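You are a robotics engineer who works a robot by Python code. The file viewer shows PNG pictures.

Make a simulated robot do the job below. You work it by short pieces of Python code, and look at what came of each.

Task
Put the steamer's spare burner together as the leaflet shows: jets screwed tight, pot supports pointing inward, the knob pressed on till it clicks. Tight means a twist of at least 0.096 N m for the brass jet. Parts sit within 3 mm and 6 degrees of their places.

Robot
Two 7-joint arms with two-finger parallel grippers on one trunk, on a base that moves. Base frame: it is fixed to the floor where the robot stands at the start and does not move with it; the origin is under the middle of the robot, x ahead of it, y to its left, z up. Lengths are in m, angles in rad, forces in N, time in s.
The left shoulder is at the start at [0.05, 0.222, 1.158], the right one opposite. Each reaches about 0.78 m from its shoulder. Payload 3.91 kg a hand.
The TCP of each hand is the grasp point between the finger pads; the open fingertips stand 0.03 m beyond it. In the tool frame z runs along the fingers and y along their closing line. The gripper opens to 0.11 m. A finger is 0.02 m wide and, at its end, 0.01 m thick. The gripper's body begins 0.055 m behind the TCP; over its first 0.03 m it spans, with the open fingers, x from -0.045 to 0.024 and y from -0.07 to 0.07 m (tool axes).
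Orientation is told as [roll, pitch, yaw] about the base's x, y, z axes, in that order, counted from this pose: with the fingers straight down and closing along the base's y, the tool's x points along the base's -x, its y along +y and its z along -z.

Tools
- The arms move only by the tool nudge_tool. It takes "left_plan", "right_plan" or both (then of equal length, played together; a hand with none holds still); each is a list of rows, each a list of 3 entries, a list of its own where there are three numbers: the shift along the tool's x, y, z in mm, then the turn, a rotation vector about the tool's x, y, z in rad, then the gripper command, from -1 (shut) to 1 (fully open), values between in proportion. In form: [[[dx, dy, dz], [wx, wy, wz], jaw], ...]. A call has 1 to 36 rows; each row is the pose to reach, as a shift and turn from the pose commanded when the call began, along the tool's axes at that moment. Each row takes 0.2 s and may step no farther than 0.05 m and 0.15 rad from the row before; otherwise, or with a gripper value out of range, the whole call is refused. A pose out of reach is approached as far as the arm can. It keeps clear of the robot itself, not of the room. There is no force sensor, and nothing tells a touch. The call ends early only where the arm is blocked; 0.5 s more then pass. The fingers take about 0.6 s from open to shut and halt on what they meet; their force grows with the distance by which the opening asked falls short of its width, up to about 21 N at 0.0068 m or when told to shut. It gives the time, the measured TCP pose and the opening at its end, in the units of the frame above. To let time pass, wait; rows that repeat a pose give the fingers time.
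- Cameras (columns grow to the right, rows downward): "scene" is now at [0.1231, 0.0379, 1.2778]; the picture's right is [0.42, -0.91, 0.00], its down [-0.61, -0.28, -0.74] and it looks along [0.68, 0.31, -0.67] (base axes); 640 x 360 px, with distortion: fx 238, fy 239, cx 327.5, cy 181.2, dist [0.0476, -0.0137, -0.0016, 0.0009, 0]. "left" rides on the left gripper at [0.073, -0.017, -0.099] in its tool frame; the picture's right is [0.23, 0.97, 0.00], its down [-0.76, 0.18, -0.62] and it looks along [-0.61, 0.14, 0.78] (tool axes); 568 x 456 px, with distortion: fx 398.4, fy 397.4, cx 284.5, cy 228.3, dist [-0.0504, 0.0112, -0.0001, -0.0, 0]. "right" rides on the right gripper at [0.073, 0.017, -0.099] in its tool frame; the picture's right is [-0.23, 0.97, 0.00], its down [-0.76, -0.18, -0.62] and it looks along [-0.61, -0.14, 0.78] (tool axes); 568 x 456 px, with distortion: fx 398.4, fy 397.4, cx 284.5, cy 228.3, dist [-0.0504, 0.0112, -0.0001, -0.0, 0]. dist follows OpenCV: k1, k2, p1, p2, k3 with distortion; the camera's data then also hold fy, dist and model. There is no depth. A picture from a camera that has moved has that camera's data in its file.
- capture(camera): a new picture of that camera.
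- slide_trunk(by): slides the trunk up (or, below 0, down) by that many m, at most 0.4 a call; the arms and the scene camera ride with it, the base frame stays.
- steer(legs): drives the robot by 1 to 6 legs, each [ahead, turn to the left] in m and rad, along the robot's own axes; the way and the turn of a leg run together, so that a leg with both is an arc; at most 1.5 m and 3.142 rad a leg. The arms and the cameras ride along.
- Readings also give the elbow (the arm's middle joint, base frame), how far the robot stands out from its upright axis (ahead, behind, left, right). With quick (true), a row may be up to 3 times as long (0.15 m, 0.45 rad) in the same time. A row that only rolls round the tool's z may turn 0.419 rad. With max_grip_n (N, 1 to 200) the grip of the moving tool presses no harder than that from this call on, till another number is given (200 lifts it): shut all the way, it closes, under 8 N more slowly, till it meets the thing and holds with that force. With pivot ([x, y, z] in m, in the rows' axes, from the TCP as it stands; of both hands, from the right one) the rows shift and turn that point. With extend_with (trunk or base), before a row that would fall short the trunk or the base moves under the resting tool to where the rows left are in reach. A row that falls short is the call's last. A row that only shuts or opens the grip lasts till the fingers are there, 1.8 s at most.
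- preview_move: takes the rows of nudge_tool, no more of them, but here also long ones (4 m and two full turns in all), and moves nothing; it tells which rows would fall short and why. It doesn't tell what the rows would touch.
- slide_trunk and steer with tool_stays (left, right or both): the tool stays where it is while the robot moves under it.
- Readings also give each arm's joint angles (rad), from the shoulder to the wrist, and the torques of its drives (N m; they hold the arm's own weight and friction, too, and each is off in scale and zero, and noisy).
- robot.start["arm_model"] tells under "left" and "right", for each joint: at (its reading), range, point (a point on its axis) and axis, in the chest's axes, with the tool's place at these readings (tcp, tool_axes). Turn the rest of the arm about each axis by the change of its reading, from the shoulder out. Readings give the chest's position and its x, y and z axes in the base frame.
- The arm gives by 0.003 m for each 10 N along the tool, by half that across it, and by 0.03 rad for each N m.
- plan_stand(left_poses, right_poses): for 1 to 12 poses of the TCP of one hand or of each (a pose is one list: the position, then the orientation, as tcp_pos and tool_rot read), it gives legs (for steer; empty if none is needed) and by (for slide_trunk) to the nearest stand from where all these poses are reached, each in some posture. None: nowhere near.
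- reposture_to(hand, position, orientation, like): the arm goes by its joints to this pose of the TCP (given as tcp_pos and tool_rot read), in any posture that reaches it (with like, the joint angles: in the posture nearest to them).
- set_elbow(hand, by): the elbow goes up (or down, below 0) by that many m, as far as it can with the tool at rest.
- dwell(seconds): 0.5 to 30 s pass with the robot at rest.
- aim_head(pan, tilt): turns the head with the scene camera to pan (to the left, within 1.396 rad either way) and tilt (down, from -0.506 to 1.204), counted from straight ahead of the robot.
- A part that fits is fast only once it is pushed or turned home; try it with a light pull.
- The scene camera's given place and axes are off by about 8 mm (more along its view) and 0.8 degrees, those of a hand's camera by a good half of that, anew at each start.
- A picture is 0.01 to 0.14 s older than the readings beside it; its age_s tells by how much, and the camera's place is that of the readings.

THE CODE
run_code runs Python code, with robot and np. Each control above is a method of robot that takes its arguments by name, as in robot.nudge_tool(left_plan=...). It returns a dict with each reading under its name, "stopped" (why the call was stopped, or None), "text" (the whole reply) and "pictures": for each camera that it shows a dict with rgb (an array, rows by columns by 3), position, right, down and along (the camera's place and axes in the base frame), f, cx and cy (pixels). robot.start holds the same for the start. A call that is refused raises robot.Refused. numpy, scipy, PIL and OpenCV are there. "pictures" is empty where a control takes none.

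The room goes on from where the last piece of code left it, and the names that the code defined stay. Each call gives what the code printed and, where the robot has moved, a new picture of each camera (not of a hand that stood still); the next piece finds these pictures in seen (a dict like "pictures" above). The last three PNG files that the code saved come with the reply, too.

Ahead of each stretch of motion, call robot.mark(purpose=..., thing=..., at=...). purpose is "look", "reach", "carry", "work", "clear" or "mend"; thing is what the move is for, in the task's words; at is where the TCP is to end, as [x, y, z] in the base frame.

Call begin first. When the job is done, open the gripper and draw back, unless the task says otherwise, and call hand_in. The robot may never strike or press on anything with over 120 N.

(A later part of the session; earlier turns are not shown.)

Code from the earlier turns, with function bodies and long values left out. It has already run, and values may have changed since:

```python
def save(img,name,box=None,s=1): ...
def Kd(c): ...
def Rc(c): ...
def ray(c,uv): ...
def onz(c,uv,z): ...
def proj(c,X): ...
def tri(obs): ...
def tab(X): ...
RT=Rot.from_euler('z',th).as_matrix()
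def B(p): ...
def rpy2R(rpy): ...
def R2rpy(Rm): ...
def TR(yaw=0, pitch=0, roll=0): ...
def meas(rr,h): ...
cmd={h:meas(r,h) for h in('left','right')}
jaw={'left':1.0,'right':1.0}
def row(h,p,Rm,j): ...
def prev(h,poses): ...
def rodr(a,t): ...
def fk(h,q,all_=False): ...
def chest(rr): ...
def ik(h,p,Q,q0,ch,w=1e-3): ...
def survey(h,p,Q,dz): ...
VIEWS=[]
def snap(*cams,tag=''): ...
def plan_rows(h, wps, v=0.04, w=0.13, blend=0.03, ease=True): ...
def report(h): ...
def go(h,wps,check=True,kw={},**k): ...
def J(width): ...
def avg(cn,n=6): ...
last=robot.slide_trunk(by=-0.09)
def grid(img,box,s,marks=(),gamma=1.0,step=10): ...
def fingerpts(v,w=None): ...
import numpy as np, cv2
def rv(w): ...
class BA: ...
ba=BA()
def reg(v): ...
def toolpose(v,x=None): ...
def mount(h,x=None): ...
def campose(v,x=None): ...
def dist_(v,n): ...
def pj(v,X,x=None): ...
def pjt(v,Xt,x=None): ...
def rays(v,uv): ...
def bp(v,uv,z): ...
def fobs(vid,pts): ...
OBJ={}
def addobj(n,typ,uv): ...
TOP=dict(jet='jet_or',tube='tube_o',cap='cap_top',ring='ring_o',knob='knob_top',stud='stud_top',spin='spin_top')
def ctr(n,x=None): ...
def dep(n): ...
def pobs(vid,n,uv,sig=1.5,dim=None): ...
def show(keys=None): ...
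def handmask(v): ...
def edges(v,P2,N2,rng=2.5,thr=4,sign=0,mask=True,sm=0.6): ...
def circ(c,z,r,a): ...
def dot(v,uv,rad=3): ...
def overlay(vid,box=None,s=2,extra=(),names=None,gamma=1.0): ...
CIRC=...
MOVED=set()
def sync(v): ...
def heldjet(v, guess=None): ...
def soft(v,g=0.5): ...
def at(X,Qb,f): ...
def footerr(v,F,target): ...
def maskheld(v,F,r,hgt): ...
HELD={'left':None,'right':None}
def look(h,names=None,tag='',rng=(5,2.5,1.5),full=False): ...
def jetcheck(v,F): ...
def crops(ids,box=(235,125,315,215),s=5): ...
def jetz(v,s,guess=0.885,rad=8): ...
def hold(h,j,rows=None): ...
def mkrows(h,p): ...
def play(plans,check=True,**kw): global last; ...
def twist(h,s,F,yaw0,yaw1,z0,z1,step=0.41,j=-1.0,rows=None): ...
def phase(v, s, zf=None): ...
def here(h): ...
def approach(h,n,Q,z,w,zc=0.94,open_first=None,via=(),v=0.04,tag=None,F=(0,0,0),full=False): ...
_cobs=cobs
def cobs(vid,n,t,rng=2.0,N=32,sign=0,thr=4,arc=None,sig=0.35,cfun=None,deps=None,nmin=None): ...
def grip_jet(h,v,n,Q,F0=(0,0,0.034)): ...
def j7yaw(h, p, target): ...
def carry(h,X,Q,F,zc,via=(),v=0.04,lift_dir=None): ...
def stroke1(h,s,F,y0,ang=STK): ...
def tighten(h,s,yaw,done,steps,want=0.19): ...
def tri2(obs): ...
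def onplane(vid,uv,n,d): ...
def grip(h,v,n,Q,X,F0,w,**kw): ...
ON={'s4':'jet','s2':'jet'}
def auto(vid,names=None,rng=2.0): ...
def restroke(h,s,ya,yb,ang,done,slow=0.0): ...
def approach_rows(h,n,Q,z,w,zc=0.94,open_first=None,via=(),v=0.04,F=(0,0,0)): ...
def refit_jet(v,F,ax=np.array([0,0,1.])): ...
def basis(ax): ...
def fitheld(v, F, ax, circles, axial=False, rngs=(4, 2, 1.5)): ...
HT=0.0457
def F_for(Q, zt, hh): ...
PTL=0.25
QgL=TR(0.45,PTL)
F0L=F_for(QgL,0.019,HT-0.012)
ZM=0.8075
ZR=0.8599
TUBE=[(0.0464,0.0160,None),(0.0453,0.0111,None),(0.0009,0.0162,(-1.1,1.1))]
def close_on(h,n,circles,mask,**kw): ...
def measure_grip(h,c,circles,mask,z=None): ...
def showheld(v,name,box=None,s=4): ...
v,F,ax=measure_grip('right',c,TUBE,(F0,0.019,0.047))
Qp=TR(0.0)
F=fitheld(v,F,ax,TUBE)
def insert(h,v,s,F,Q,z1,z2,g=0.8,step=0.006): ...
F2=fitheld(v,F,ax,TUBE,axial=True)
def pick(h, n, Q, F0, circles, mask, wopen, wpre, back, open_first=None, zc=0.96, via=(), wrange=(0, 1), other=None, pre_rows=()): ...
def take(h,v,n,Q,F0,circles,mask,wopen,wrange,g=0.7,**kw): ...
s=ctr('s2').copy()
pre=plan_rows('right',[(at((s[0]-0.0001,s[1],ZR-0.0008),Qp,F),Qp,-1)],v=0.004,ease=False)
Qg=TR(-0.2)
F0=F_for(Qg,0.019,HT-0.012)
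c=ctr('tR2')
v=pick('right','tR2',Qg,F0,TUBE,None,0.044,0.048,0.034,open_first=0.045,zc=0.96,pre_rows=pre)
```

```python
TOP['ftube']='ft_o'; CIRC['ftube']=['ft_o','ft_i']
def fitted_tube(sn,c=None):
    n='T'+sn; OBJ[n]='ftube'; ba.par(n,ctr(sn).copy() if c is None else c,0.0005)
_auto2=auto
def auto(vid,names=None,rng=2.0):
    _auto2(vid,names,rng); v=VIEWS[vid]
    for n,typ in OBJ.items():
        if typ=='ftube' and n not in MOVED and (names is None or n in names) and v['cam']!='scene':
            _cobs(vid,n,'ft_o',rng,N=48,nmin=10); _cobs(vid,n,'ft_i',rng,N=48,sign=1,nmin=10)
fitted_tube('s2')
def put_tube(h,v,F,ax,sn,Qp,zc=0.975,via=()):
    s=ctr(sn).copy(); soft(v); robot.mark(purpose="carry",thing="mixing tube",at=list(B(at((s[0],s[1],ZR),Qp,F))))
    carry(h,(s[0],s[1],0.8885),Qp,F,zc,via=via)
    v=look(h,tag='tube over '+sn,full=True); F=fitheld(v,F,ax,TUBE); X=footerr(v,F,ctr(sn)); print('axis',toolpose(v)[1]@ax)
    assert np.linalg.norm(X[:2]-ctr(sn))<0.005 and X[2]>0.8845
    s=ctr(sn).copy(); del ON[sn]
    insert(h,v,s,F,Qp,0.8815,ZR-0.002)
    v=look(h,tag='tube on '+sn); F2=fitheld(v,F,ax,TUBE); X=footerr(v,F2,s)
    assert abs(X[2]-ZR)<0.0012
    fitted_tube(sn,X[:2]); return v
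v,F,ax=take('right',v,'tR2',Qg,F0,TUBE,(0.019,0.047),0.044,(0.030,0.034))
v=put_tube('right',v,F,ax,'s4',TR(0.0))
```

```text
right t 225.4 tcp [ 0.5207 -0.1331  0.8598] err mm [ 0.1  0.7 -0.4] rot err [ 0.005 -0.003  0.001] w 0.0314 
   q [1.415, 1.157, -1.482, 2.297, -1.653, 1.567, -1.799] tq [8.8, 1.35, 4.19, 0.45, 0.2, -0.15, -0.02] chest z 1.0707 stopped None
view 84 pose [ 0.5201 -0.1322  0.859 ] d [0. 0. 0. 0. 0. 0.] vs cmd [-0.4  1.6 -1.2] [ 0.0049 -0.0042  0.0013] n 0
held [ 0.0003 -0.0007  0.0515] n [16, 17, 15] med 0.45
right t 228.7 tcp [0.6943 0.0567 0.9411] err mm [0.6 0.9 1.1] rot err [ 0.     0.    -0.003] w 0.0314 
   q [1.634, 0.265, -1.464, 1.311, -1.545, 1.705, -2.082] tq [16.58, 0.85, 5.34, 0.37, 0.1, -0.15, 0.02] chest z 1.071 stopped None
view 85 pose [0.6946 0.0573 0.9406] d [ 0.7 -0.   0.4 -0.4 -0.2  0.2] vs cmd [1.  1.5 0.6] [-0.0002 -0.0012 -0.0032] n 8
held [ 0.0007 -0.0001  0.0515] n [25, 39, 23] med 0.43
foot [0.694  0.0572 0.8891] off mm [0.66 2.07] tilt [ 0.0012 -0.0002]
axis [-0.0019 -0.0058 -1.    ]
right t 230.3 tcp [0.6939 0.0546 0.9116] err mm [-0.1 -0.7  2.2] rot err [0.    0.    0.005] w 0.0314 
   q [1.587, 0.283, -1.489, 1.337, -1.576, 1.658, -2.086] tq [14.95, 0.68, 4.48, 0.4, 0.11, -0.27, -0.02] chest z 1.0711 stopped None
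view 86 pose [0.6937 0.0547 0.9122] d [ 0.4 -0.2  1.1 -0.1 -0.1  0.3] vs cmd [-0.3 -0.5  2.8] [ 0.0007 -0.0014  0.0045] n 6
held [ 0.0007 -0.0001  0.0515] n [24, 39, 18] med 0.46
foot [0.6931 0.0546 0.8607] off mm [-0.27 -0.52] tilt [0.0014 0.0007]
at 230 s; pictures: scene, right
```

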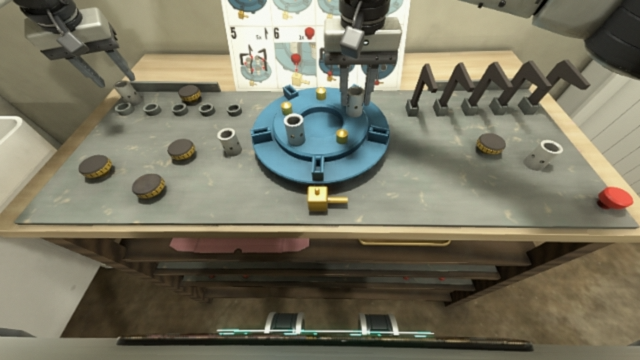

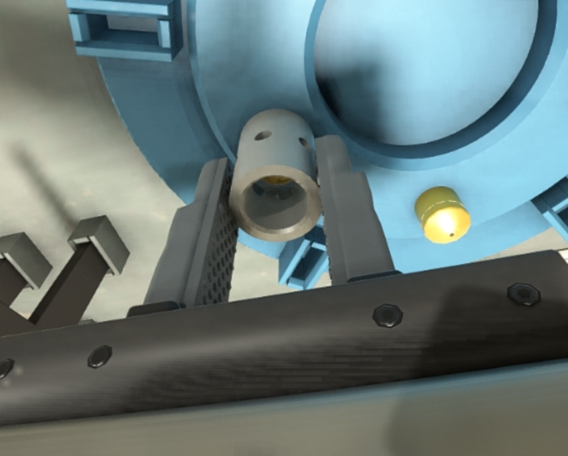

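```python
F2=fitheld(v,F,ax,TUBE,axial=True); footerr(v,F2,ctr('s4'))
def measure_grip(h,c,circles,mask,z=None):
    HELD[h]=mask; v=look(h,tag='grip'); p,Q=toolpose(v); ax=Q.T@np.array([0,0,-1.]); ax[1]=0; ax/=np.linalg.norm(ax)
    F=Q.T@(np.r_[c,ZM if z is None else z]-p); F=fitheld(v,F,ax,circles); HELD[h]=(F,)+tuple(mask[1:]); return v,F,ax
Qg=TR(-0.15); F0=F_for(Qg,0.019,HT-0.012); c=ctr('tR3')
robot.mark(purpose="reach",thing="mixing tube",at=list(B(at((c[0],c[1],ZM),Qg,F0))))
v=pick('right','tR3',Qg,F0,TUBE,None,0.044,0.048,0.034,open_first=0.045,zc=0.965,via=[((0.62,-0.09,0.968),TR(-0.05),J(0.048))])
v,F,ax=take('right',v,'tR3',Qg,F0,TUBE,(0.019,0.047),0.044,(0.030,0.034))
v=put_tube('right',v,F,ax,'s3',TR(0.0),zc=0.965)
```

```text
held [-0.0003 -0.0003  0.0529] n [25, 35, 23] med 0.11
foot [0.6941 0.0545 0.8593] off mm [ 0.78 -0.65] tilt [0.0014 0.0007]
right t 234.1 tcp [ 0.6029 -0.2799  0.8942] err mm [ 0.8 -0.8  0. ] rot err [0.001 0.005 0.004] w 0.0484 
   q [1.466, 1.3, -1.412, 1.815, -1.58, 1.637, -2.477] tq [9.92, 1.97, 5.1, 0.44, 0.11, -0.19, -0.03] chest z 1.0735 stopped None
view 87 pose [ 0.6026 -0.2793  0.8946] d [ 0.3  0.1  1.1  0.6 -0.4 -0.2] vs cmd [ 0.5 -0.2  0.4] [0.002  0.0039 0.0034] n 3
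right t 235.6 tcp [ 0.6021 -0.2797  0.8619] err mm [-0.  -0.6  1.7] rot err [ 0.004 -0.001  0.003] w 0.0306 
   q [1.396, 1.306, -1.44, 1.819, -1.621, 1.545, -2.477] tq [10.24, 1.68, 5.13, 0.07, 0.27, -0.01, -0.03] chest z 1.0735 stopped None
view 88 pose [ 0.602  -0.2792  0.861 ] d [-0.1 -0.2 -0.1 -0.1  0.1  0. ] vs cmd [-0.1 -0.2  0.8] [ 0.0043 -0.001   0.0023] n 1
held [ 0.0002 -0.      0.0535] n [22, 30, 19] med 0.23
right t 239.0 tcp [0.6176 0.0801 0.9405] err mm [ 2.5 -0.4 -1.5] rot err [-0.002  0.002 -0.008] w 0.0306 
   q [1.607, 0.305, -1.435, 1.639, -1.522, 1.717, -1.787] tq [14.84, 0.83, 5.55, 0.13, 0.13, -0.14, 0.02] chest z 1.0752 stopped None
view 89 pose [0.6168 0.0807 0.9406] d [-0.4  0.3 -0.   0.1 -0.1 -0.5] vs cmd [ 1.7  0.3 -1.4] [-0.0015  0.0022 -0.0075] n 10
held [ 0.0002 -0.      0.0535] n [25, 40, 24] med 0.1
foot [0.6165 0.0806 0.8871] off mm [1.54 0.16] tilt [-0.0022 -0.0015]
axis [-0.0025 -0.0015 -1.    ]
right t 240.5 tcp [0.6153 0.0805 0.9132] err mm [0.2 0.  1.8] rot err [0.002 0.002 0.002] w 0.0306 
   q [1.56, 0.318, -1.466, 1.663, -1.571, 1.672, -1.792] tq [13.0, 0.77, 4.03, -0.48, 0.15, 0.06, -0.04] chest z 1.0754 stopped None
view 90 pose [0.6152 0.0797 0.9131] d [ 0.4 -0.5  0.4 -0.3  0.4 -0.7] vs cmd [ 0.  -0.7  1.6] [0.0013 0.0013 0.0018] n 6
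held [ 0.0002 -0.      0.0535] n [23, 38, 22] med 0.22
foot [0.615  0.0798 0.8595] off mm [ 0.01 -0.64] tilt [-0.0013  0.0013]
at 241 s; pictures: scene, right
```

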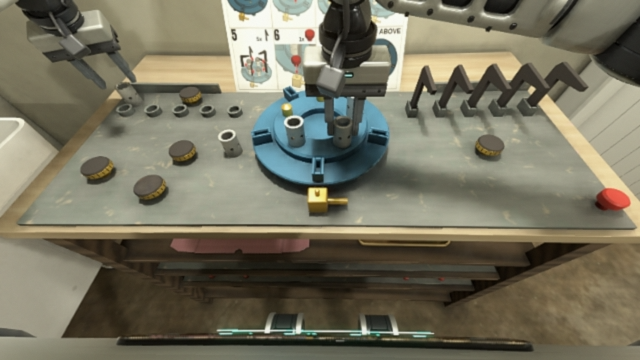

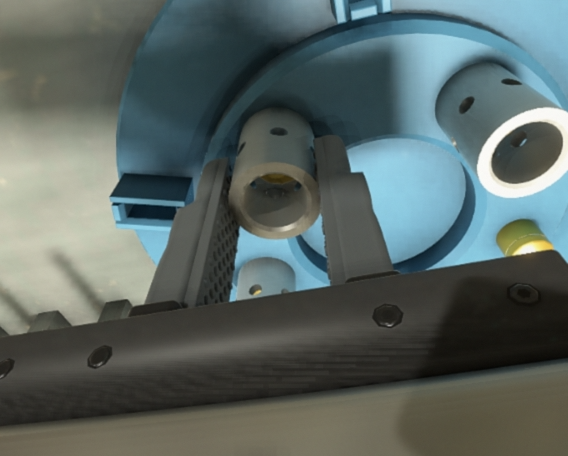

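```python
def pick_rows(h,n,Q,F0,wpre,back,open_first=None,zc=0.96,via=()):
    c=ctr(n).copy(); g=at((c[0],c[1],ZM),Q,F0); zt_=RT.T@Q[:,2]; rows=[]; HELD[h]=None; p0=here(h)
    if open_first is not None: jaw[h]=J(open_first); rows+=hold(h,jaw[h])
    wps=[]
    if p0[2]<zc-0.005: wps.append((p0-RT.T@cmd[h][1][:,2]*(zc-p0[2]),cmd[h][1],jaw[h]))
    wps+=list(via)+[(g-zt_*max(zc-g[2],back+0.02),Q,J(wpre)),(g-zt_*back,Q,J(wpre))]
    return rows+plan_rows(h,wps,v=[.035]+[.04]*(len(wps)-2)+[.022],blend=0.025)
QcR=TR(0.0); c=ctr('cR')
robot.mark(purpose="reach",thing="burner cap",at=list(B((c[0],c[1],0.885))))
play({'right':pick_rows('right','cR',QcR,np.array([0,0,0.042]),0.062,0.036,open_first=0.045,zc=0.965,via=[((0.60,-0.08,0.965),QcR,J(0.06))])})
vR=look('right',tag='pre cR')
c=ctr('tL2'); robot.mark(purpose="reach",thing="mixing tube",at=list(B(at((c[0],c[1],ZM),QgL,F0L))))
v=look('left',tag='pre tL2 again')
v,F,ax=take('left',v,'tL2',QgL,F0L,TUBE,(0.019,0.047),0.044,(0.030,0.034)); showheld(v,'a.png')
save(np.hstack([grid(VIEWS[8]['rgb'],(72,148,118,190),14,gamma=.7),grid(VIEWS[8]['rgb'],(168,78,214,120),14,gamma=.7)]),'b.png')
save(overlay(vR['id'],(210,70,360,220),7,names=['cR'],gamma=.7),'c.png')
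```

```text
right t 243.9 tcp [ 0.6383 -0.2059  0.8865] err mm [ 1.5 -0.2  1. ] rot err [ 0.    -0.002  0.003] w 0.0618 
   q [1.485, 1.075, -1.443, 1.77, -1.602, 1.628, -2.449] tq [11.35, 1.5, 5.24, 0.68, 0.07, -0.2, 0.04] chest z 1.0713 stopped None
view 91 pose [ 0.6382 -0.2058  0.886 ] d [ 0.2 -0.3  0.1 -0.1 -0.   0. ] vs cmd [ 1.4 -0.1  0.5] [ 0.0009 -0.0026  0.0028] n 1
view 92 pose [0.7825 0.5712 0.8945] d [-0.1 -0.1 -0.1 -0.2  0.2 -0. ] vs cmd [ 0.6 -0.2 -0.7] [ 0.002  -0.0008  0.0045] n 4
left t 246.0 tcp [0.7891 0.5767 0.8589] err mm [-1.   1.2 -0.7] rot err [ 0.003 -0.001  0.004] w 0.0314 
   q [1.473, 0.808, -1.47, 0.777, -1.744, 1.314, -2.714] tq [14.86, 1.42, 4.9, 0.67, -0.08, -0.18, 0.08] chest z 1.0713 stopped None
view 93 pose [0.7892 0.5764 0.8584] d [-0.8 -0.1 -0.6 -0.1  0.1  0. ] vs cmd [-0.8  0.9 -1.2] [ 0.0017 -0.0016  0.0048] n 2
held [ 0.0074 -0.0002  0.0507] n [24, 40, 16] med 0.18
at 246 s; pictures: scene, right, left, a.png, b.png, c.png
```

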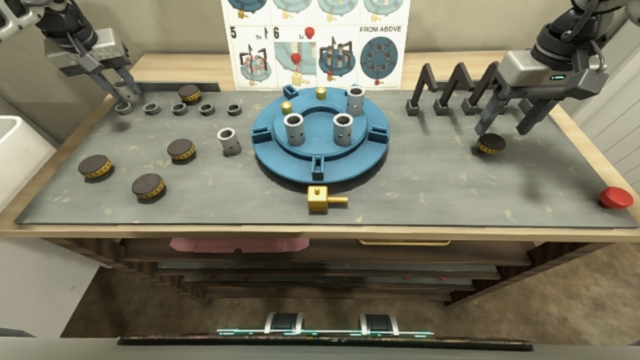

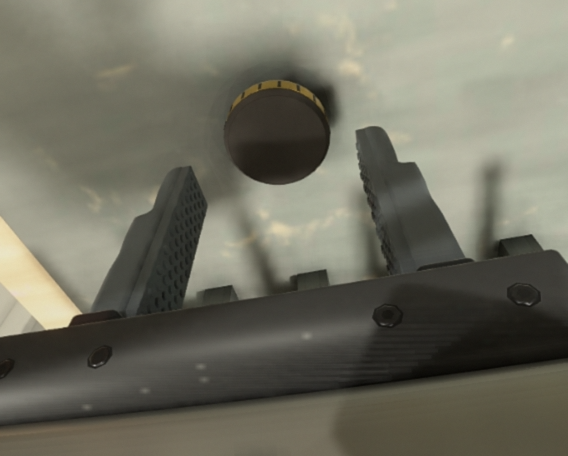

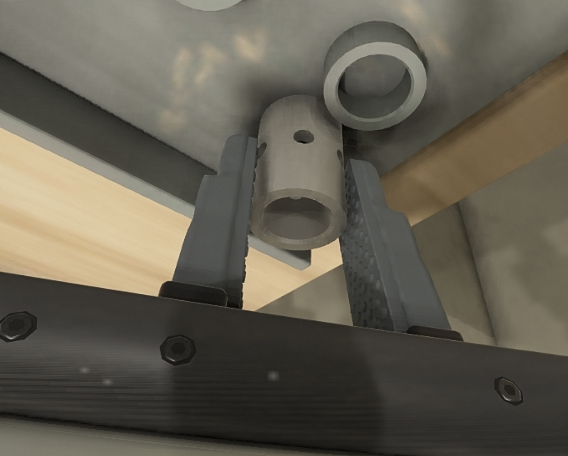

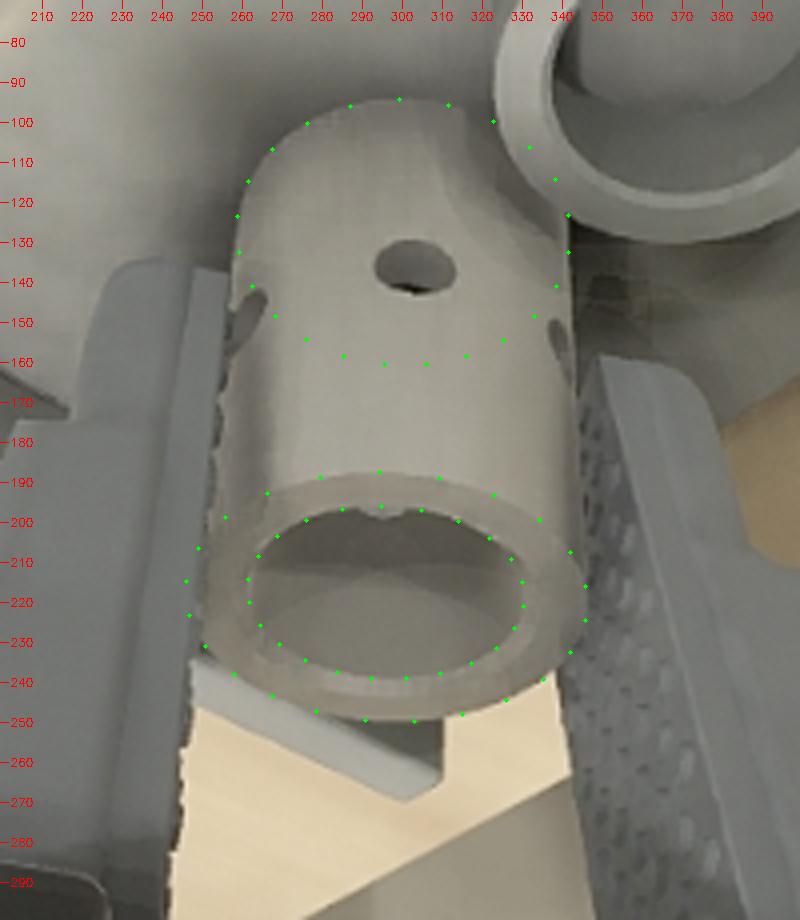

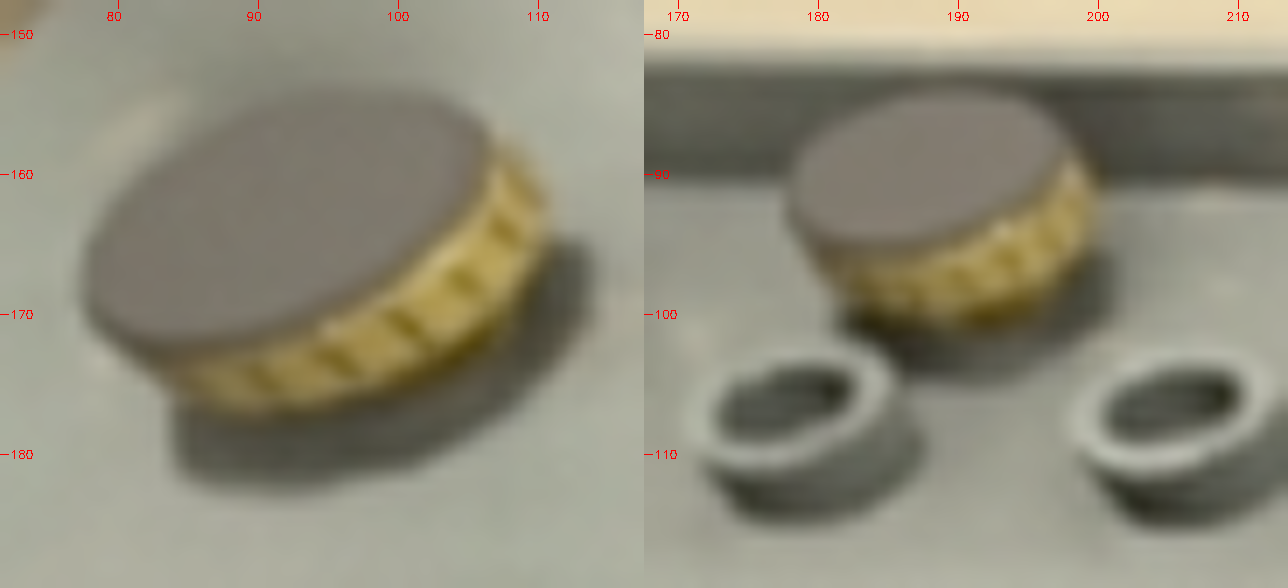

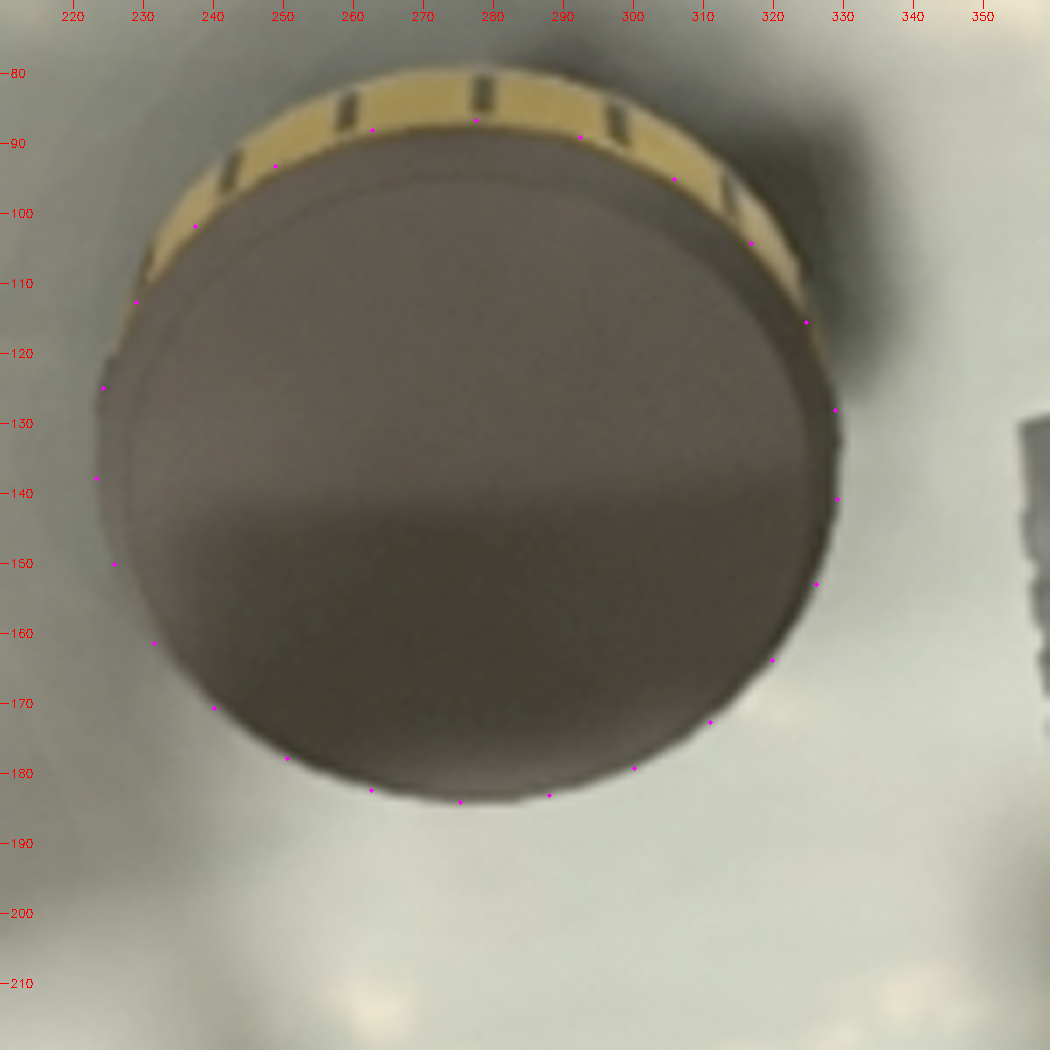

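```python
v=put_tube('left',v,F,ax,'s0',TR(0.2,PTL),zc=0.97)
```

```text
left t 250.3 tcp [0.7342 0.1181 0.9394] err mm [-2.1 -2.9 -0. ] rot err [-0.007  0.004 -0.001] w 0.0314 
   q [1.63, 0.176, -1.478, 1.26, -1.78, 1.609, -1.88] tq [15.8, 0.98, 6.89, 0.26, -0.42, -0.24, 0.1] chest z 1.0713 stopped None
view 94 pose [0.7346 0.1199 0.9397] d [-0.4  0.5  0.  -0.1 -0.  -1.1] vs cmd [-1.7 -1.1  0.3] [-0.0065  0.0053 -0.0019] n 9
held [ 0.0074 -0.0002  0.0507] n [24, 42, 24] med 0.16
foot [0.7396 0.1204 0.8887] off mm [-1.99 -1.43] tilt [0.2374 0.0424]
axis [-0.0075 -0.0069 -0.9999]
left t 251.8 tcp [0.7363 0.1209 0.9107] err mm [-0.  -0.1  1.9] rot err [ 0.002 -0.005 -0.001] w 0.0314 
   q [1.585, 0.183, -1.511, 1.274, -1.82, 1.562, -1.866] tq [14.53, 0.55, 6.14, -0.02, -0.29, -0.23, 0.11] chest z 1.0714 stopped None
view 95 pose [0.736  0.1216 0.9105] d [-0.4  0.6 -0.8  0.  -0.2 -2.1] vs cmd [-0.3  0.6  1.6] [ 0.003  -0.0041 -0.0031] n 10
held [ 0.0074 -0.0002  0.0507] n [25, 43, 24] med 0.14
foot [0.7416 0.1226 0.8596] off mm [-0.04  0.78] tilt [0.2466 0.0513]
at 252 s; pictures: scene, left
```

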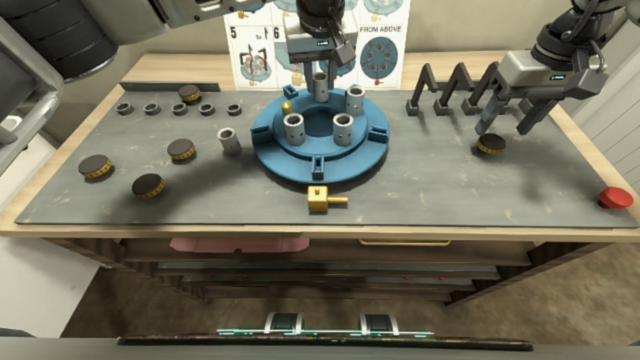

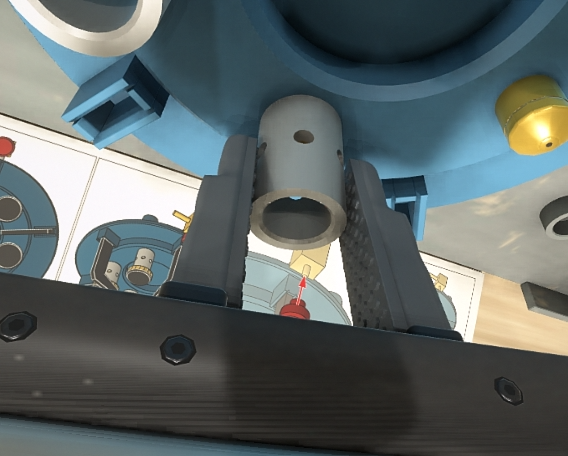

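```python
Qg=TR(1.2); F0=F_for(Qg,0.019,HT-0.012); c=ctr('tL1')
robot.mark(purpose="reach",thing="mixing tube",at=list(B(at((c[0],c[1],ZM),Qg,F0))))
play({'left':pick_rows('left','tL1',Qg,F0,0.048,0.034,open_first=0.045,zc=0.965,via=[((0.665,0.25,0.968),TR(0.9,0.05),J(0.048))])})
v=look('left',tag='pre tL1')
v,F,ax=take('left',v,'tL1',Qg,F0,TUBE,(0.019,0.047),0.044,(0.030,0.034))
v=put_tube('left',v,F,ax,'s1',TR(1.0),zc=0.965)
```

```text
left t 255.5 tcp [0.6356 0.3025 0.8961] err mm [-1.6  2.7  1.9] rot err [ 0.003 -0.006 -0.003] w 0.048 
   q [1.524, 0.829, -1.468, 1.81, -1.592, 1.642, -0.974] tq [12.64, 1.06, 7.17, 0.3, 0.01, -0.03, 0.04] chest z 1.0728 stopped None
view 96 pose [0.6355 0.3025 0.8959] d [-0.8  0.1 -0.4 -1.  -0.4 -0. ] vs cmd [-1.6  2.7  1.7] [ 0.0004 -0.0058 -0.003 ] n 7
left t 257.0 tcp [0.6372 0.3    0.8598] err mm [ 0.1  0.2 -0.4] rot err [0.    0.001 0.005] w 0.0309 
   q [1.456, 0.82, -1.499, 1.796, -1.651, 1.578, -0.97] tq [11.7, 1.01, 6.85, 0.19, 0.05, 0.09, 0.1] chest z 1.0728 stopped None
view 97 pose [0.6369 0.3003 0.8595] d [-0.7  0.2 -0.  -0.   0.1  0.1] vs cmd [-0.3  0.4 -0.7] [0.0004 0.0014 0.0046] n 4
held [ 0.0003 -0.0002  0.052 ] n [23, 25, 22] med 0.17
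left t 259.4 tcp [0.6948 0.1863 0.9402] err mm [ 1.7 -2.4 -0.3] rot err [ 0.004 -0.001  0.   ] w 0.0311 
   q [1.621, 0.386, -1.457, 1.393, -1.553, 1.712, -1.136] tq [15.45, -0.21, 7.28, -0.07, -0.04, -0.06, 0.04] chest z 1.0732 stopped None
view 98 pose [0.6944 0.1871 0.9403] d [-0.3 -0.   0.1  0.4 -0.4  0.8] vs cmd [ 1.3 -1.7 -0.2] [ 0.0048 -0.0026  0.001 ] n 12
held [ 0.0003 -0.0001  0.052 ] n [25, 37, 24] med 0.21
foot [0.6945 0.187  0.8883] off mm [ 1.36 -1.37] tilt [0.0026 0.0048]
axis [ 0.0027  0.0049 -1.    ]
left t 260.9 tcp [0.6925 0.1891 0.9108] err mm [-0.7  0.4  0.9] rot err [-0.001 -0.    -0.003] w 0.0311 
   q [1.571, 0.403, -1.477, 1.419, -1.583, 1.663, -1.134] tq [15.45, 0.21, 6.44, -0.11, 0.0, 0.07, 0.05] chest z 1.0732 stopped None
view 99 pose [0.6924 0.1888 0.9115] d [-1.1  0.2  0.7  0.3  0.7  1.5] vs cmd [-0.8  0.1  1.7] [-0.0016  0.0022 -0.0007] n 10
held [ 0.0003 -0.      0.052 ] n [25, 31, 24] med 0.16
foot [0.6922 0.1885 0.8596] off mm [-0.92  0.07] tilt [-0.0022 -0.0016]
at 261 s; pictures: scene, left
```

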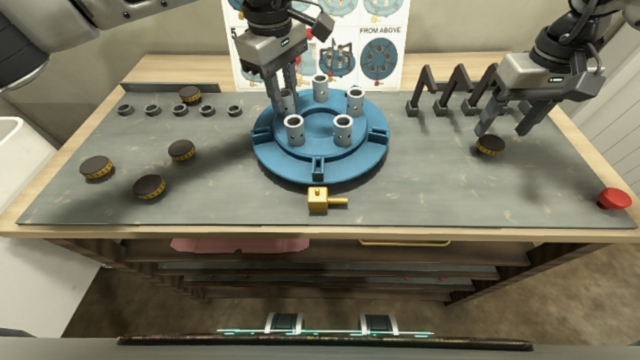

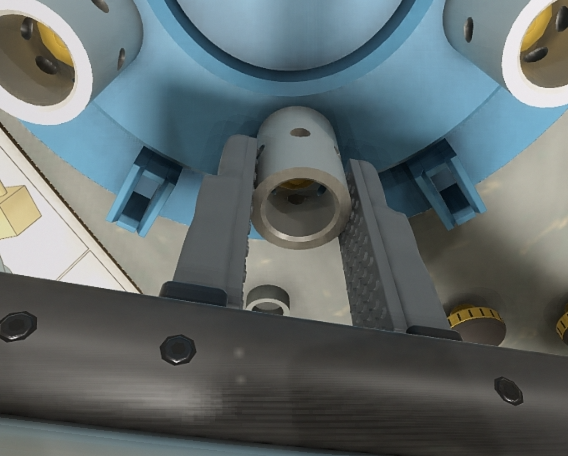

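```python
ba.par('cap_face',[0.8345,0.021],np.array([.01,.003])); ba.par('cap_low',[0.823,0.0225],np.array([.01,.003])); ba.par('cap_mid',[0.831,0.0228],np.array([.01,.003]))
lst=[(91,'cR'),(9,'cR'),(10,'cR'),(7,'cR'),(64,'cL4'),(6,'cL4'),(3,'cL4'),(52,'cL1'),(0,'cL2'),(0,'cL3')]
for g in (4,2,1.5):
    for vid,n in lst:
        _cobs(vid,n,'cap_face',min(g,2),N=30,arc=(-1.5,1.5),thr=2); _cobs(vid,n,'cap_low',g,N=24,arc=(-0.9,0.9)); _cobs(vid,n,'cap_mid',min(g,2),N=24,arc=(-0.9,0.9),thr=8)
    ba.solve(free=['cap_face','cap_low','cap_mid'])
show(['cap_face','cap_mid','cap_low','cap_top'])
CIRC['cap']=['cap_top','cap_face','cap_low']
save(np.hstack([overlay(64,(10,0,190,150),4,names=['cL4'],gamma=.7)[:600],overlay(9,(0,165,150,315),4,names=['cR'],gamma=.7)]),'a.png')
save(np.hstack([grid(VIEWS[66]['rgb'],(0,190,60,250),11),grid(VIEWS[95]['rgb'],(110,240,170,300),11)]),'b.png')
```

```text
cap_face [0.8355 0.0206] +- [0.0001 0.    ]
cap_mid [0.8326 0.0227] +- [0.0001 0.0001]
cap_low [0.8235 0.0228] +- [0.0001 0.0001]
cap_top [0.8328 0.0228]
at 261 s; pictures: a.png, b.png
```

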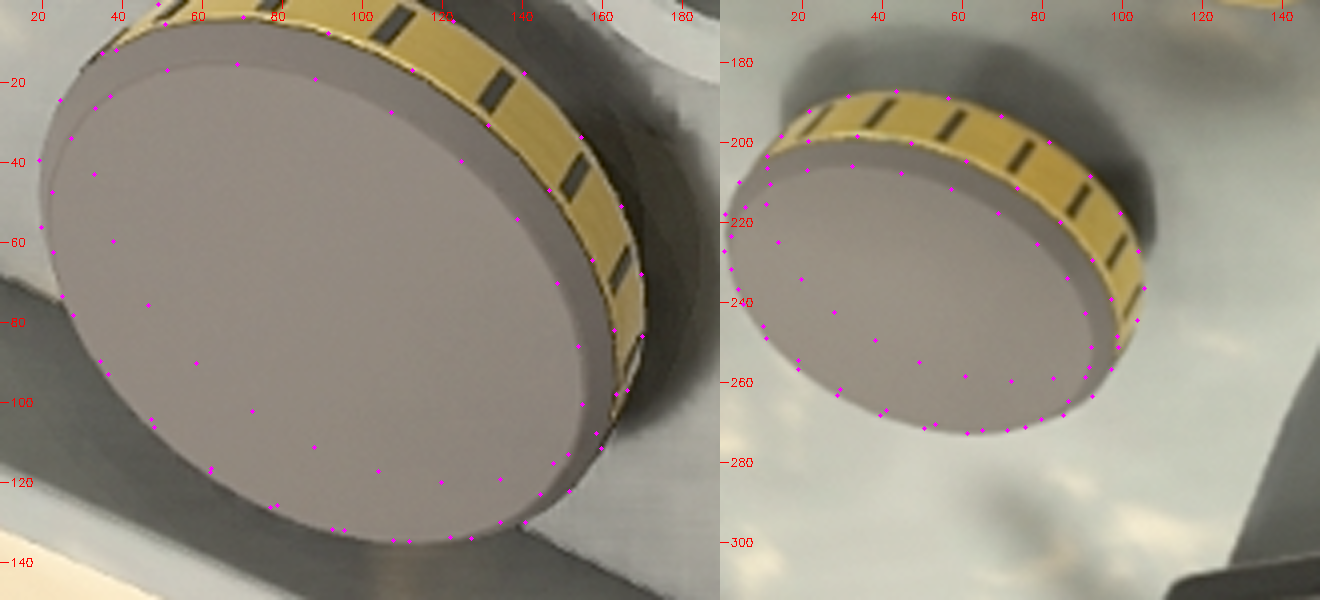

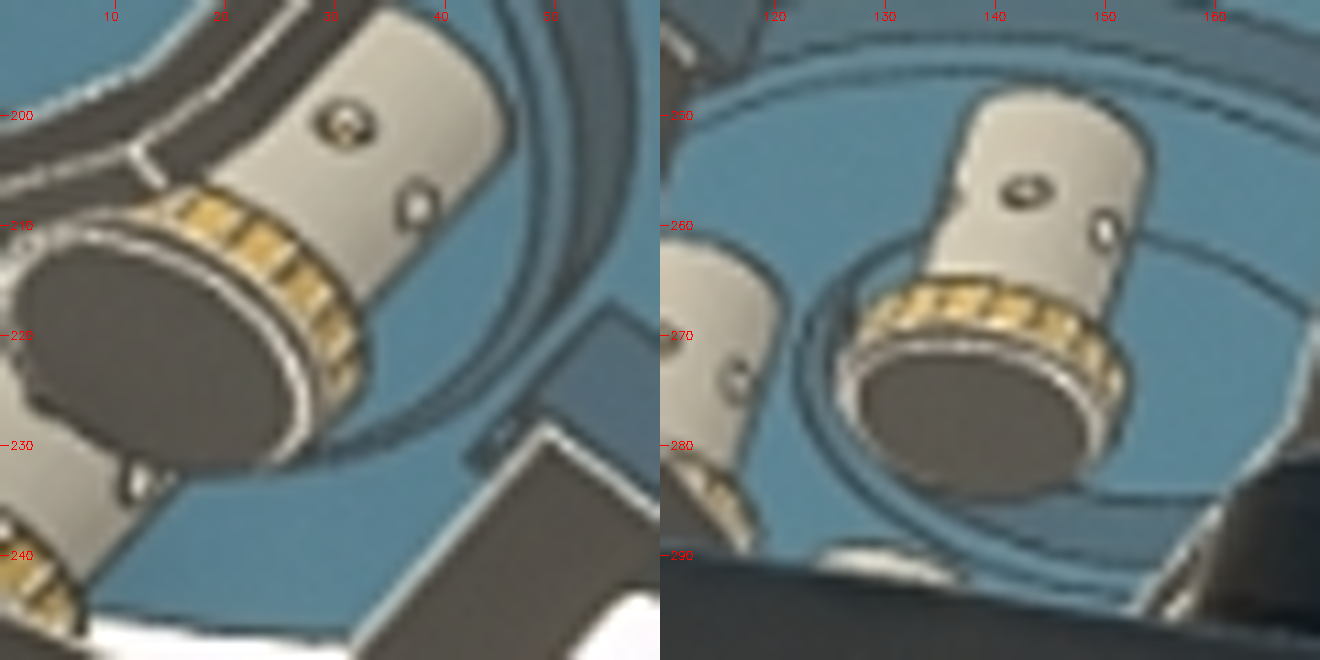

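```python
CAP=[(0.0252,0.0228,None),(0.016,0.0228,(-0.9,0.9)),(0.028,0.0206,(-1.3,1.3))]; FCAP=np.array([0,0,0.042]); ZT=ZR+0.0462
QgL=TR(0.15); c=ctr('cL4')
robot.mark(purpose="reach",thing="burner cap",at=list(B((c[0],c[1],ZM+0.042))))
play({'left':pick_rows('left','cL4',QgL,FCAP,0.062,0.028,open_first=0.045,zc=0.95)})
vL=look('left',tag='pre cL4')
c=ctr('cR'); robot.mark(purpose="reach",thing="burner cap",at=list(B((c[0],c[1],ZM+0.042))))
v=look('right',tag='pre cR again')
v,F,ax=take('right',v,'cR',QcR,FCAP,CAP,(0.025,0.028),0.058,(0.043,0.048)); showheld(v,'a.png')
def cap_over(h,v,F,ax,sn,Qp,zc=0.975,via=()):
    n='T'+sn; s=ctr(n).copy(); soft(v); robot.mark(purpose="carry",thing="burner cap",at=list(B(at((s[0],s[1],ZT-0.016),Qp,F))))
    carry(h,(s[0],s[1],ZT+0.008),Qp,F,zc,via=via)
    v=look(h,tag='cap over '+sn,full=True); F=fitheld(v,F,ax,CAP); X=footerr(v,F,ctr(n)); print('tube off stud',np.round((ctr(n)-ctr(sn))*1000,2),ba.sd[n])
    assert np.linalg.norm(X[:2]-ctr(n))<0.005 and X[2]>ZT+0.003
    return v,F
v,F=cap_over('right',v,F,ax,'s4',TR(0.3),via=[((0.625,-0.07,0.975),TR(0.15),-1)])
save(overlay(v['id'],(0,0,568,340),2.4,names=['Ts0','Ts1','Ts2','Ts3','Ts4','body']),'b.png')
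```

```text
left t 264.1 tcp [0.8036 0.4386 0.8772] err mm [ 0.9 -0.9 -0.3] rot err [-0.002  0.001  0.001] w 0.0624 
   q [1.538, 0.468, -1.487, 0.545, -1.642, 1.583, -2.92] tq [17.04, -0.03, 3.71, 0.46, -0.05, -0.09, 0.07] chest z 1.0732 stopped None
view 100 pose [0.8044 0.4387 0.8774] d [ 0.  -0.3 -0.4 -0.5 -0.2  0.6] vs cmd [ 1.7 -0.8 -0.1] [-0.0019  0.0015  0.0027] n 5
view 101 pose [ 0.638  -0.2055  0.8858] d [ 0.1 -0.3  0.1 -0.1 -0.   0. ] vs cmd [1.2 0.1 0.3] [ 0.001  -0.0025  0.0026] n 1
right t 266.2 tcp [ 0.6379 -0.2078  0.8512] err mm [ 1.2 -2.3  1.7] rot err [ 0.    -0.002  0.003] w 0.045 
   q [1.41, 1.079, -1.471, 1.768, -1.655, 1.541, -2.45] tq [11.73, 1.67, 5.34, 0.64, 0.17, -0.1, 0.01] chest z 1.0732 stopped None
view 102 pose [ 0.6369 -0.2078  0.8504] d [0. 0. 0. 0. 0. 0.] vs cmd [ 0.2 -2.2  0.9] [ 0.001  -0.0028  0.0031] n 0
held [-0.0002  0.      0.0429] n [31, 22, 17] med 0.3
right t 269.3 tcp [0.6933 0.0563 0.9552] err mm [-0.2  1.8 -1.8] rot err [-0.003  0.005 -0.001] w 0.045 
   q [1.644, 0.262, -1.428, 1.302, -1.543, 1.752, -2.384] tq [16.62, 1.08, 5.22, 0.13, 0.16, -0.17, 0.0] chest z 1.0715 stopped None
view 103 pose [0.6935 0.056  0.9556] d [ 0.5 -0.2  0.6 -0.  -0.2 -0.1] vs cmd [-0.1  1.5 -1.4] [-0.0036  0.0048 -0.0024] n 5
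held [-0.0004 -0.0001  0.0429] n [33, 21, 15] med 0.33
foot [0.6936 0.0558 0.9127] off mm [-0.1   1.25] tilt [-0.0048 -0.0036]
tube off stud [ 0.39 -0.56] [0.0001 0.0002]
at 269 s; pictures: scene, right, left, a.png, b.png
```

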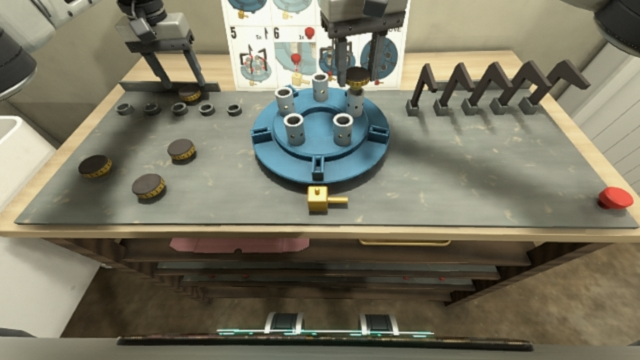

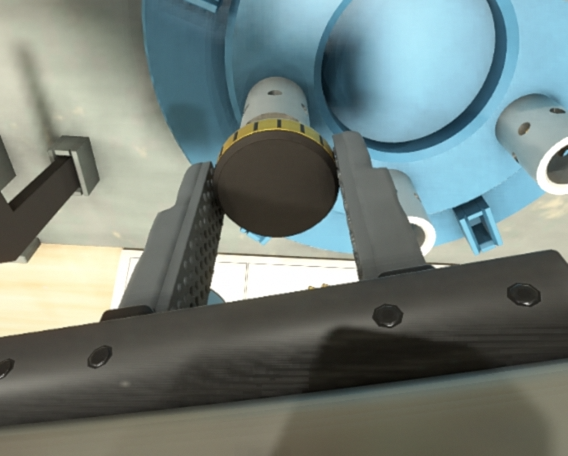

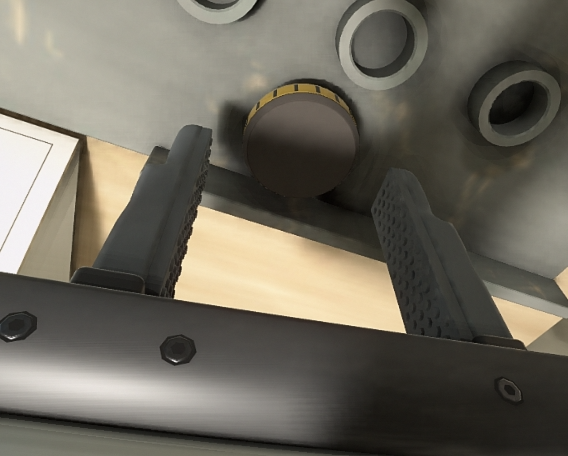

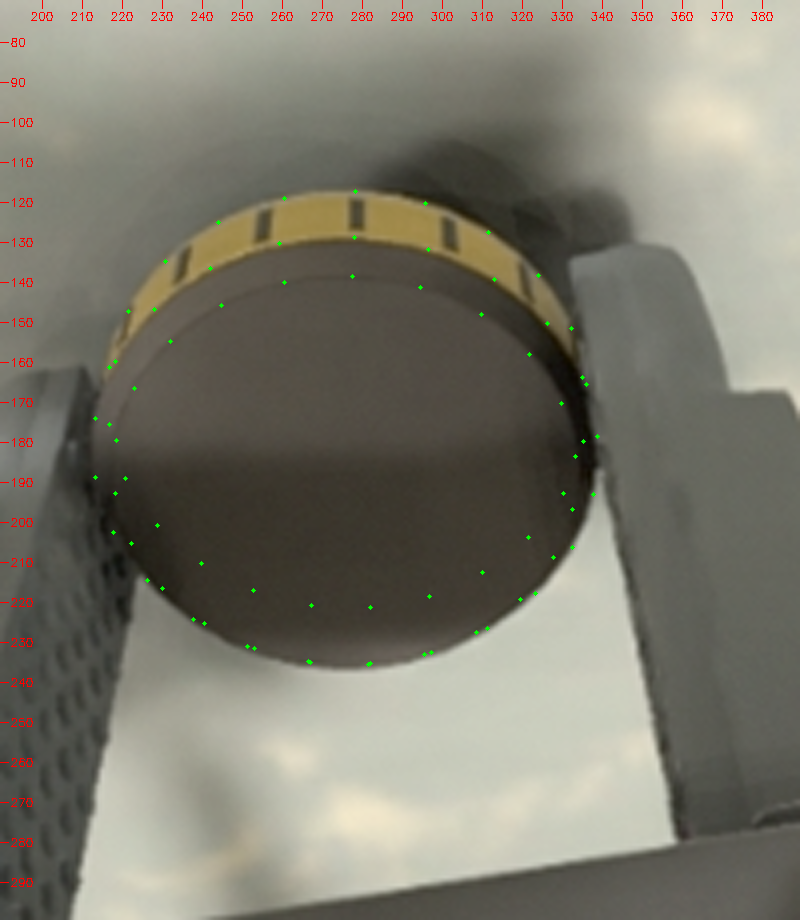

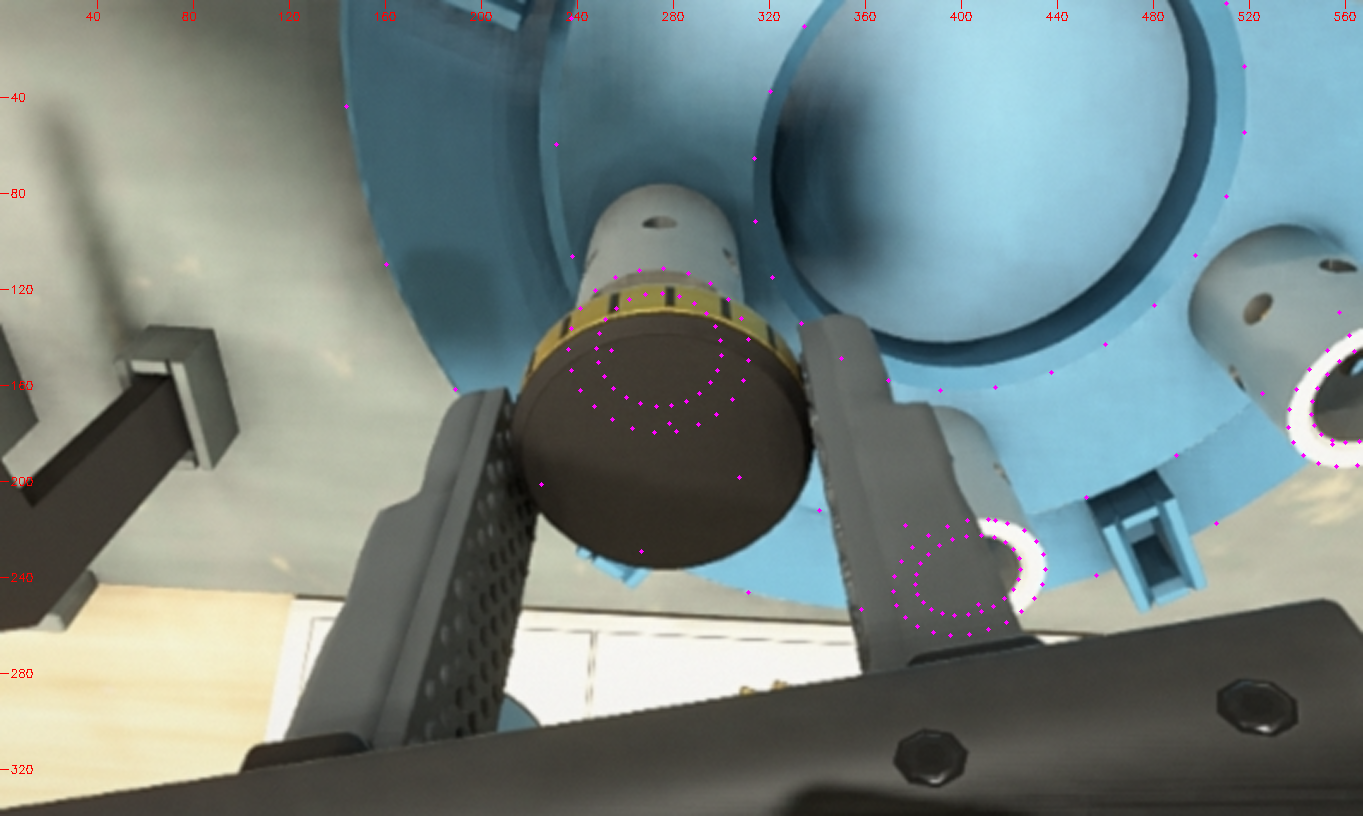

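```python
print(fitheld(v,F,ax,CAP,axial=True))
Qp=TR(0.3); s=ctr('Ts4').copy(); MOVED.add('Ts4')
insert('right',v,s,F,Qp,ZT+0.002,ZT-0.0185)
v=look('right',tag='cap on s4'); F2=fitheld(v,F,ax,CAP); X=footerr(v,F2,s); print('below tube top',ZT-X[2]); F3=fitheld(v,F,ax,CAP,axial=True); showheld(v,'a.png')
```

```text
held [-0.     -0.0001  0.0423] n [34, 19, 15] med 0.32
[-0.     -0.0001  0.0423]
right t 270.5 tcp [0.6936 0.0536 0.9363] err mm [ 0.2 -0.9  5.8] rot err [ 0.001 -0.006  0.006] w 0.045 
   q [1.609, 0.278, -1.443, 1.326, -1.573, 1.71, -2.389] tq [11.94, -0.5, 2.81, 0.28, -0.05, -0.46, 0.1] chest z 1.072 stopped None
view 104 pose [0.6938 0.0539 0.9358] d [ 0.4 -0.3  0.2 -0.3 -0.1 -0.1] vs cmd [ 0.4 -0.7  5.2] [ 0.0012 -0.0056  0.0057] n 3
held [-0.0004 -0.0001  0.0429] n [33, 24, 16] med 0.39
foot [0.6944 0.0539 0.8928] off mm [ 0.72 -0.65] tilt [0.0056 0.0012]
below tube top 0.013288483948019514
held [-0.0001 -0.0001  0.0424] n [34, 23, 15] med 0.4
at 271 s; pictures: scene, right, a.png
```

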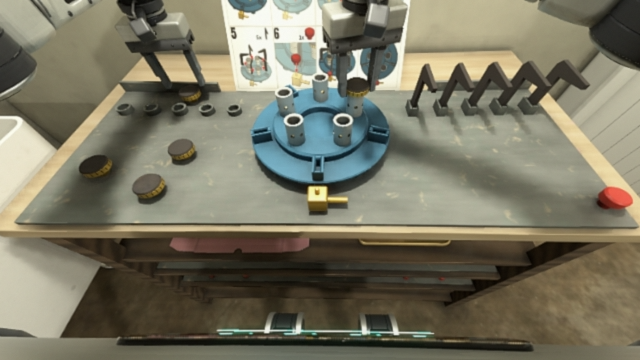

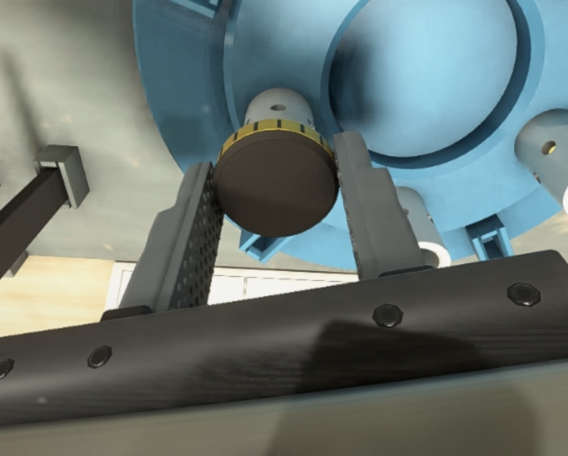

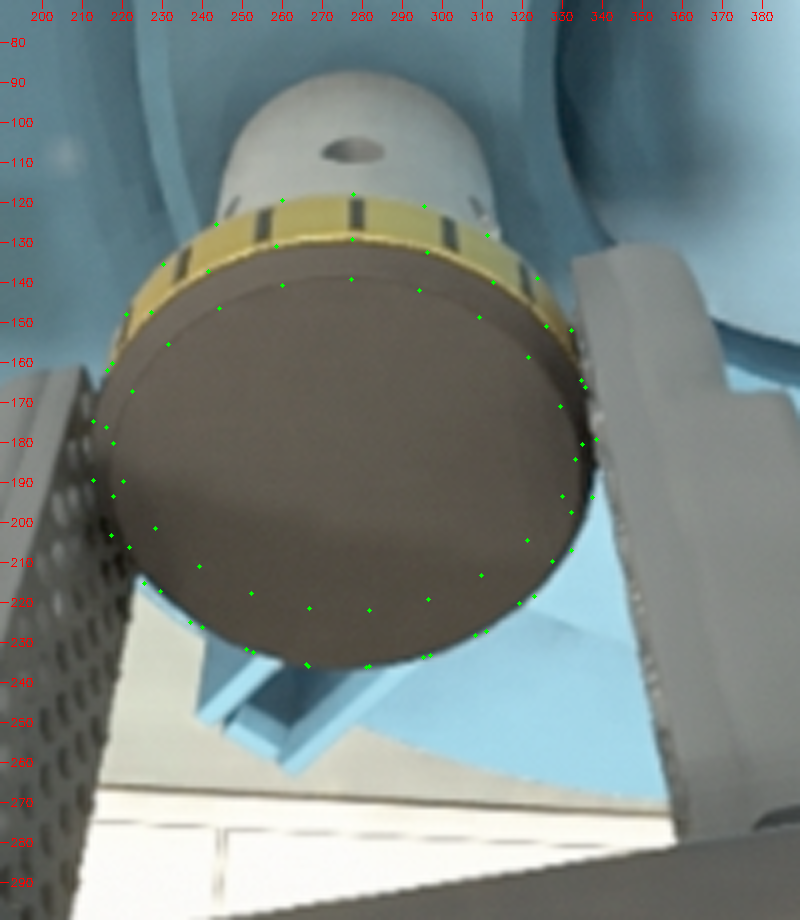

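```python
pts=[tri2([(4,(349.3,225.3)),(1,(244,278.5)),(11,(32.5,212))]),tri2([(1,(285,285)),(11,(103.5,259.5)),(12,(93,281)),(95,(6,146))]),tri2([(95,(138,279)),(66,(15,222))]),tri2([(66,(62,166.5)),(16,(70,318)),(4,(522,231.5))])]
for p in pts: print(p)
A=np.array([p[0] for p in pts]); k=np.polyfit(A[:,2]-0.801,A[:,0],1); print(k,np.degrees(np.arctan(k[0])))
def rect(vid,pl,a0=-0.075,a1=0.16,b0=0,b1=0.16,res=0.0002,img=None):
    v=VIEWS[vid]; aa,bb=np.meshgrid(np.arange(a1,a0,-res),np.arange(b1,b0,-res))
    X=np.stack([pl[0]+bb*np.sin(pl[1]),aa,0.801+bb*np.cos(pl[1])],-1); uv=pj(v,X.reshape(-1,3)).reshape(*aa.shape,2).astype(np.float32)
    im=cv2.remap(v['rgb'] if img is None else img,uv[...,0],uv[...,1],cv2.INTER_CUBIC)
    if 'mask' not in v: v['mask']=handmask(v)
    m=cv2.remap((~v['mask']).astype(np.uint8),uv[...,0],uv[...,1],cv2.INTER_NEAREST)>0
    return im,m
pl=(k[1],np.arctan(k[0]))
for n,vid in zip('abc',(95,66,94)): im,m=rect(vid,pl); save(im,n+'.png')
```

```text
(array([ 0.8503, -0.0722,  0.8016]), [0.4, 0.2, 0.4])
(array([ 0.8625, -0.014 ,  0.8157]), [0.2, 0.5, 0.6, 0.3])
(array([0.828 , 0.0834, 0.9024]), [6.4, 6.4])
(array([0.8667, 0.1041, 0.8429]), [0.1, 0.5, 0.5])
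[-0.2758  0.8628] -15.420977807911594
at 271 s; pictures: a.png, b.png, c.png
```

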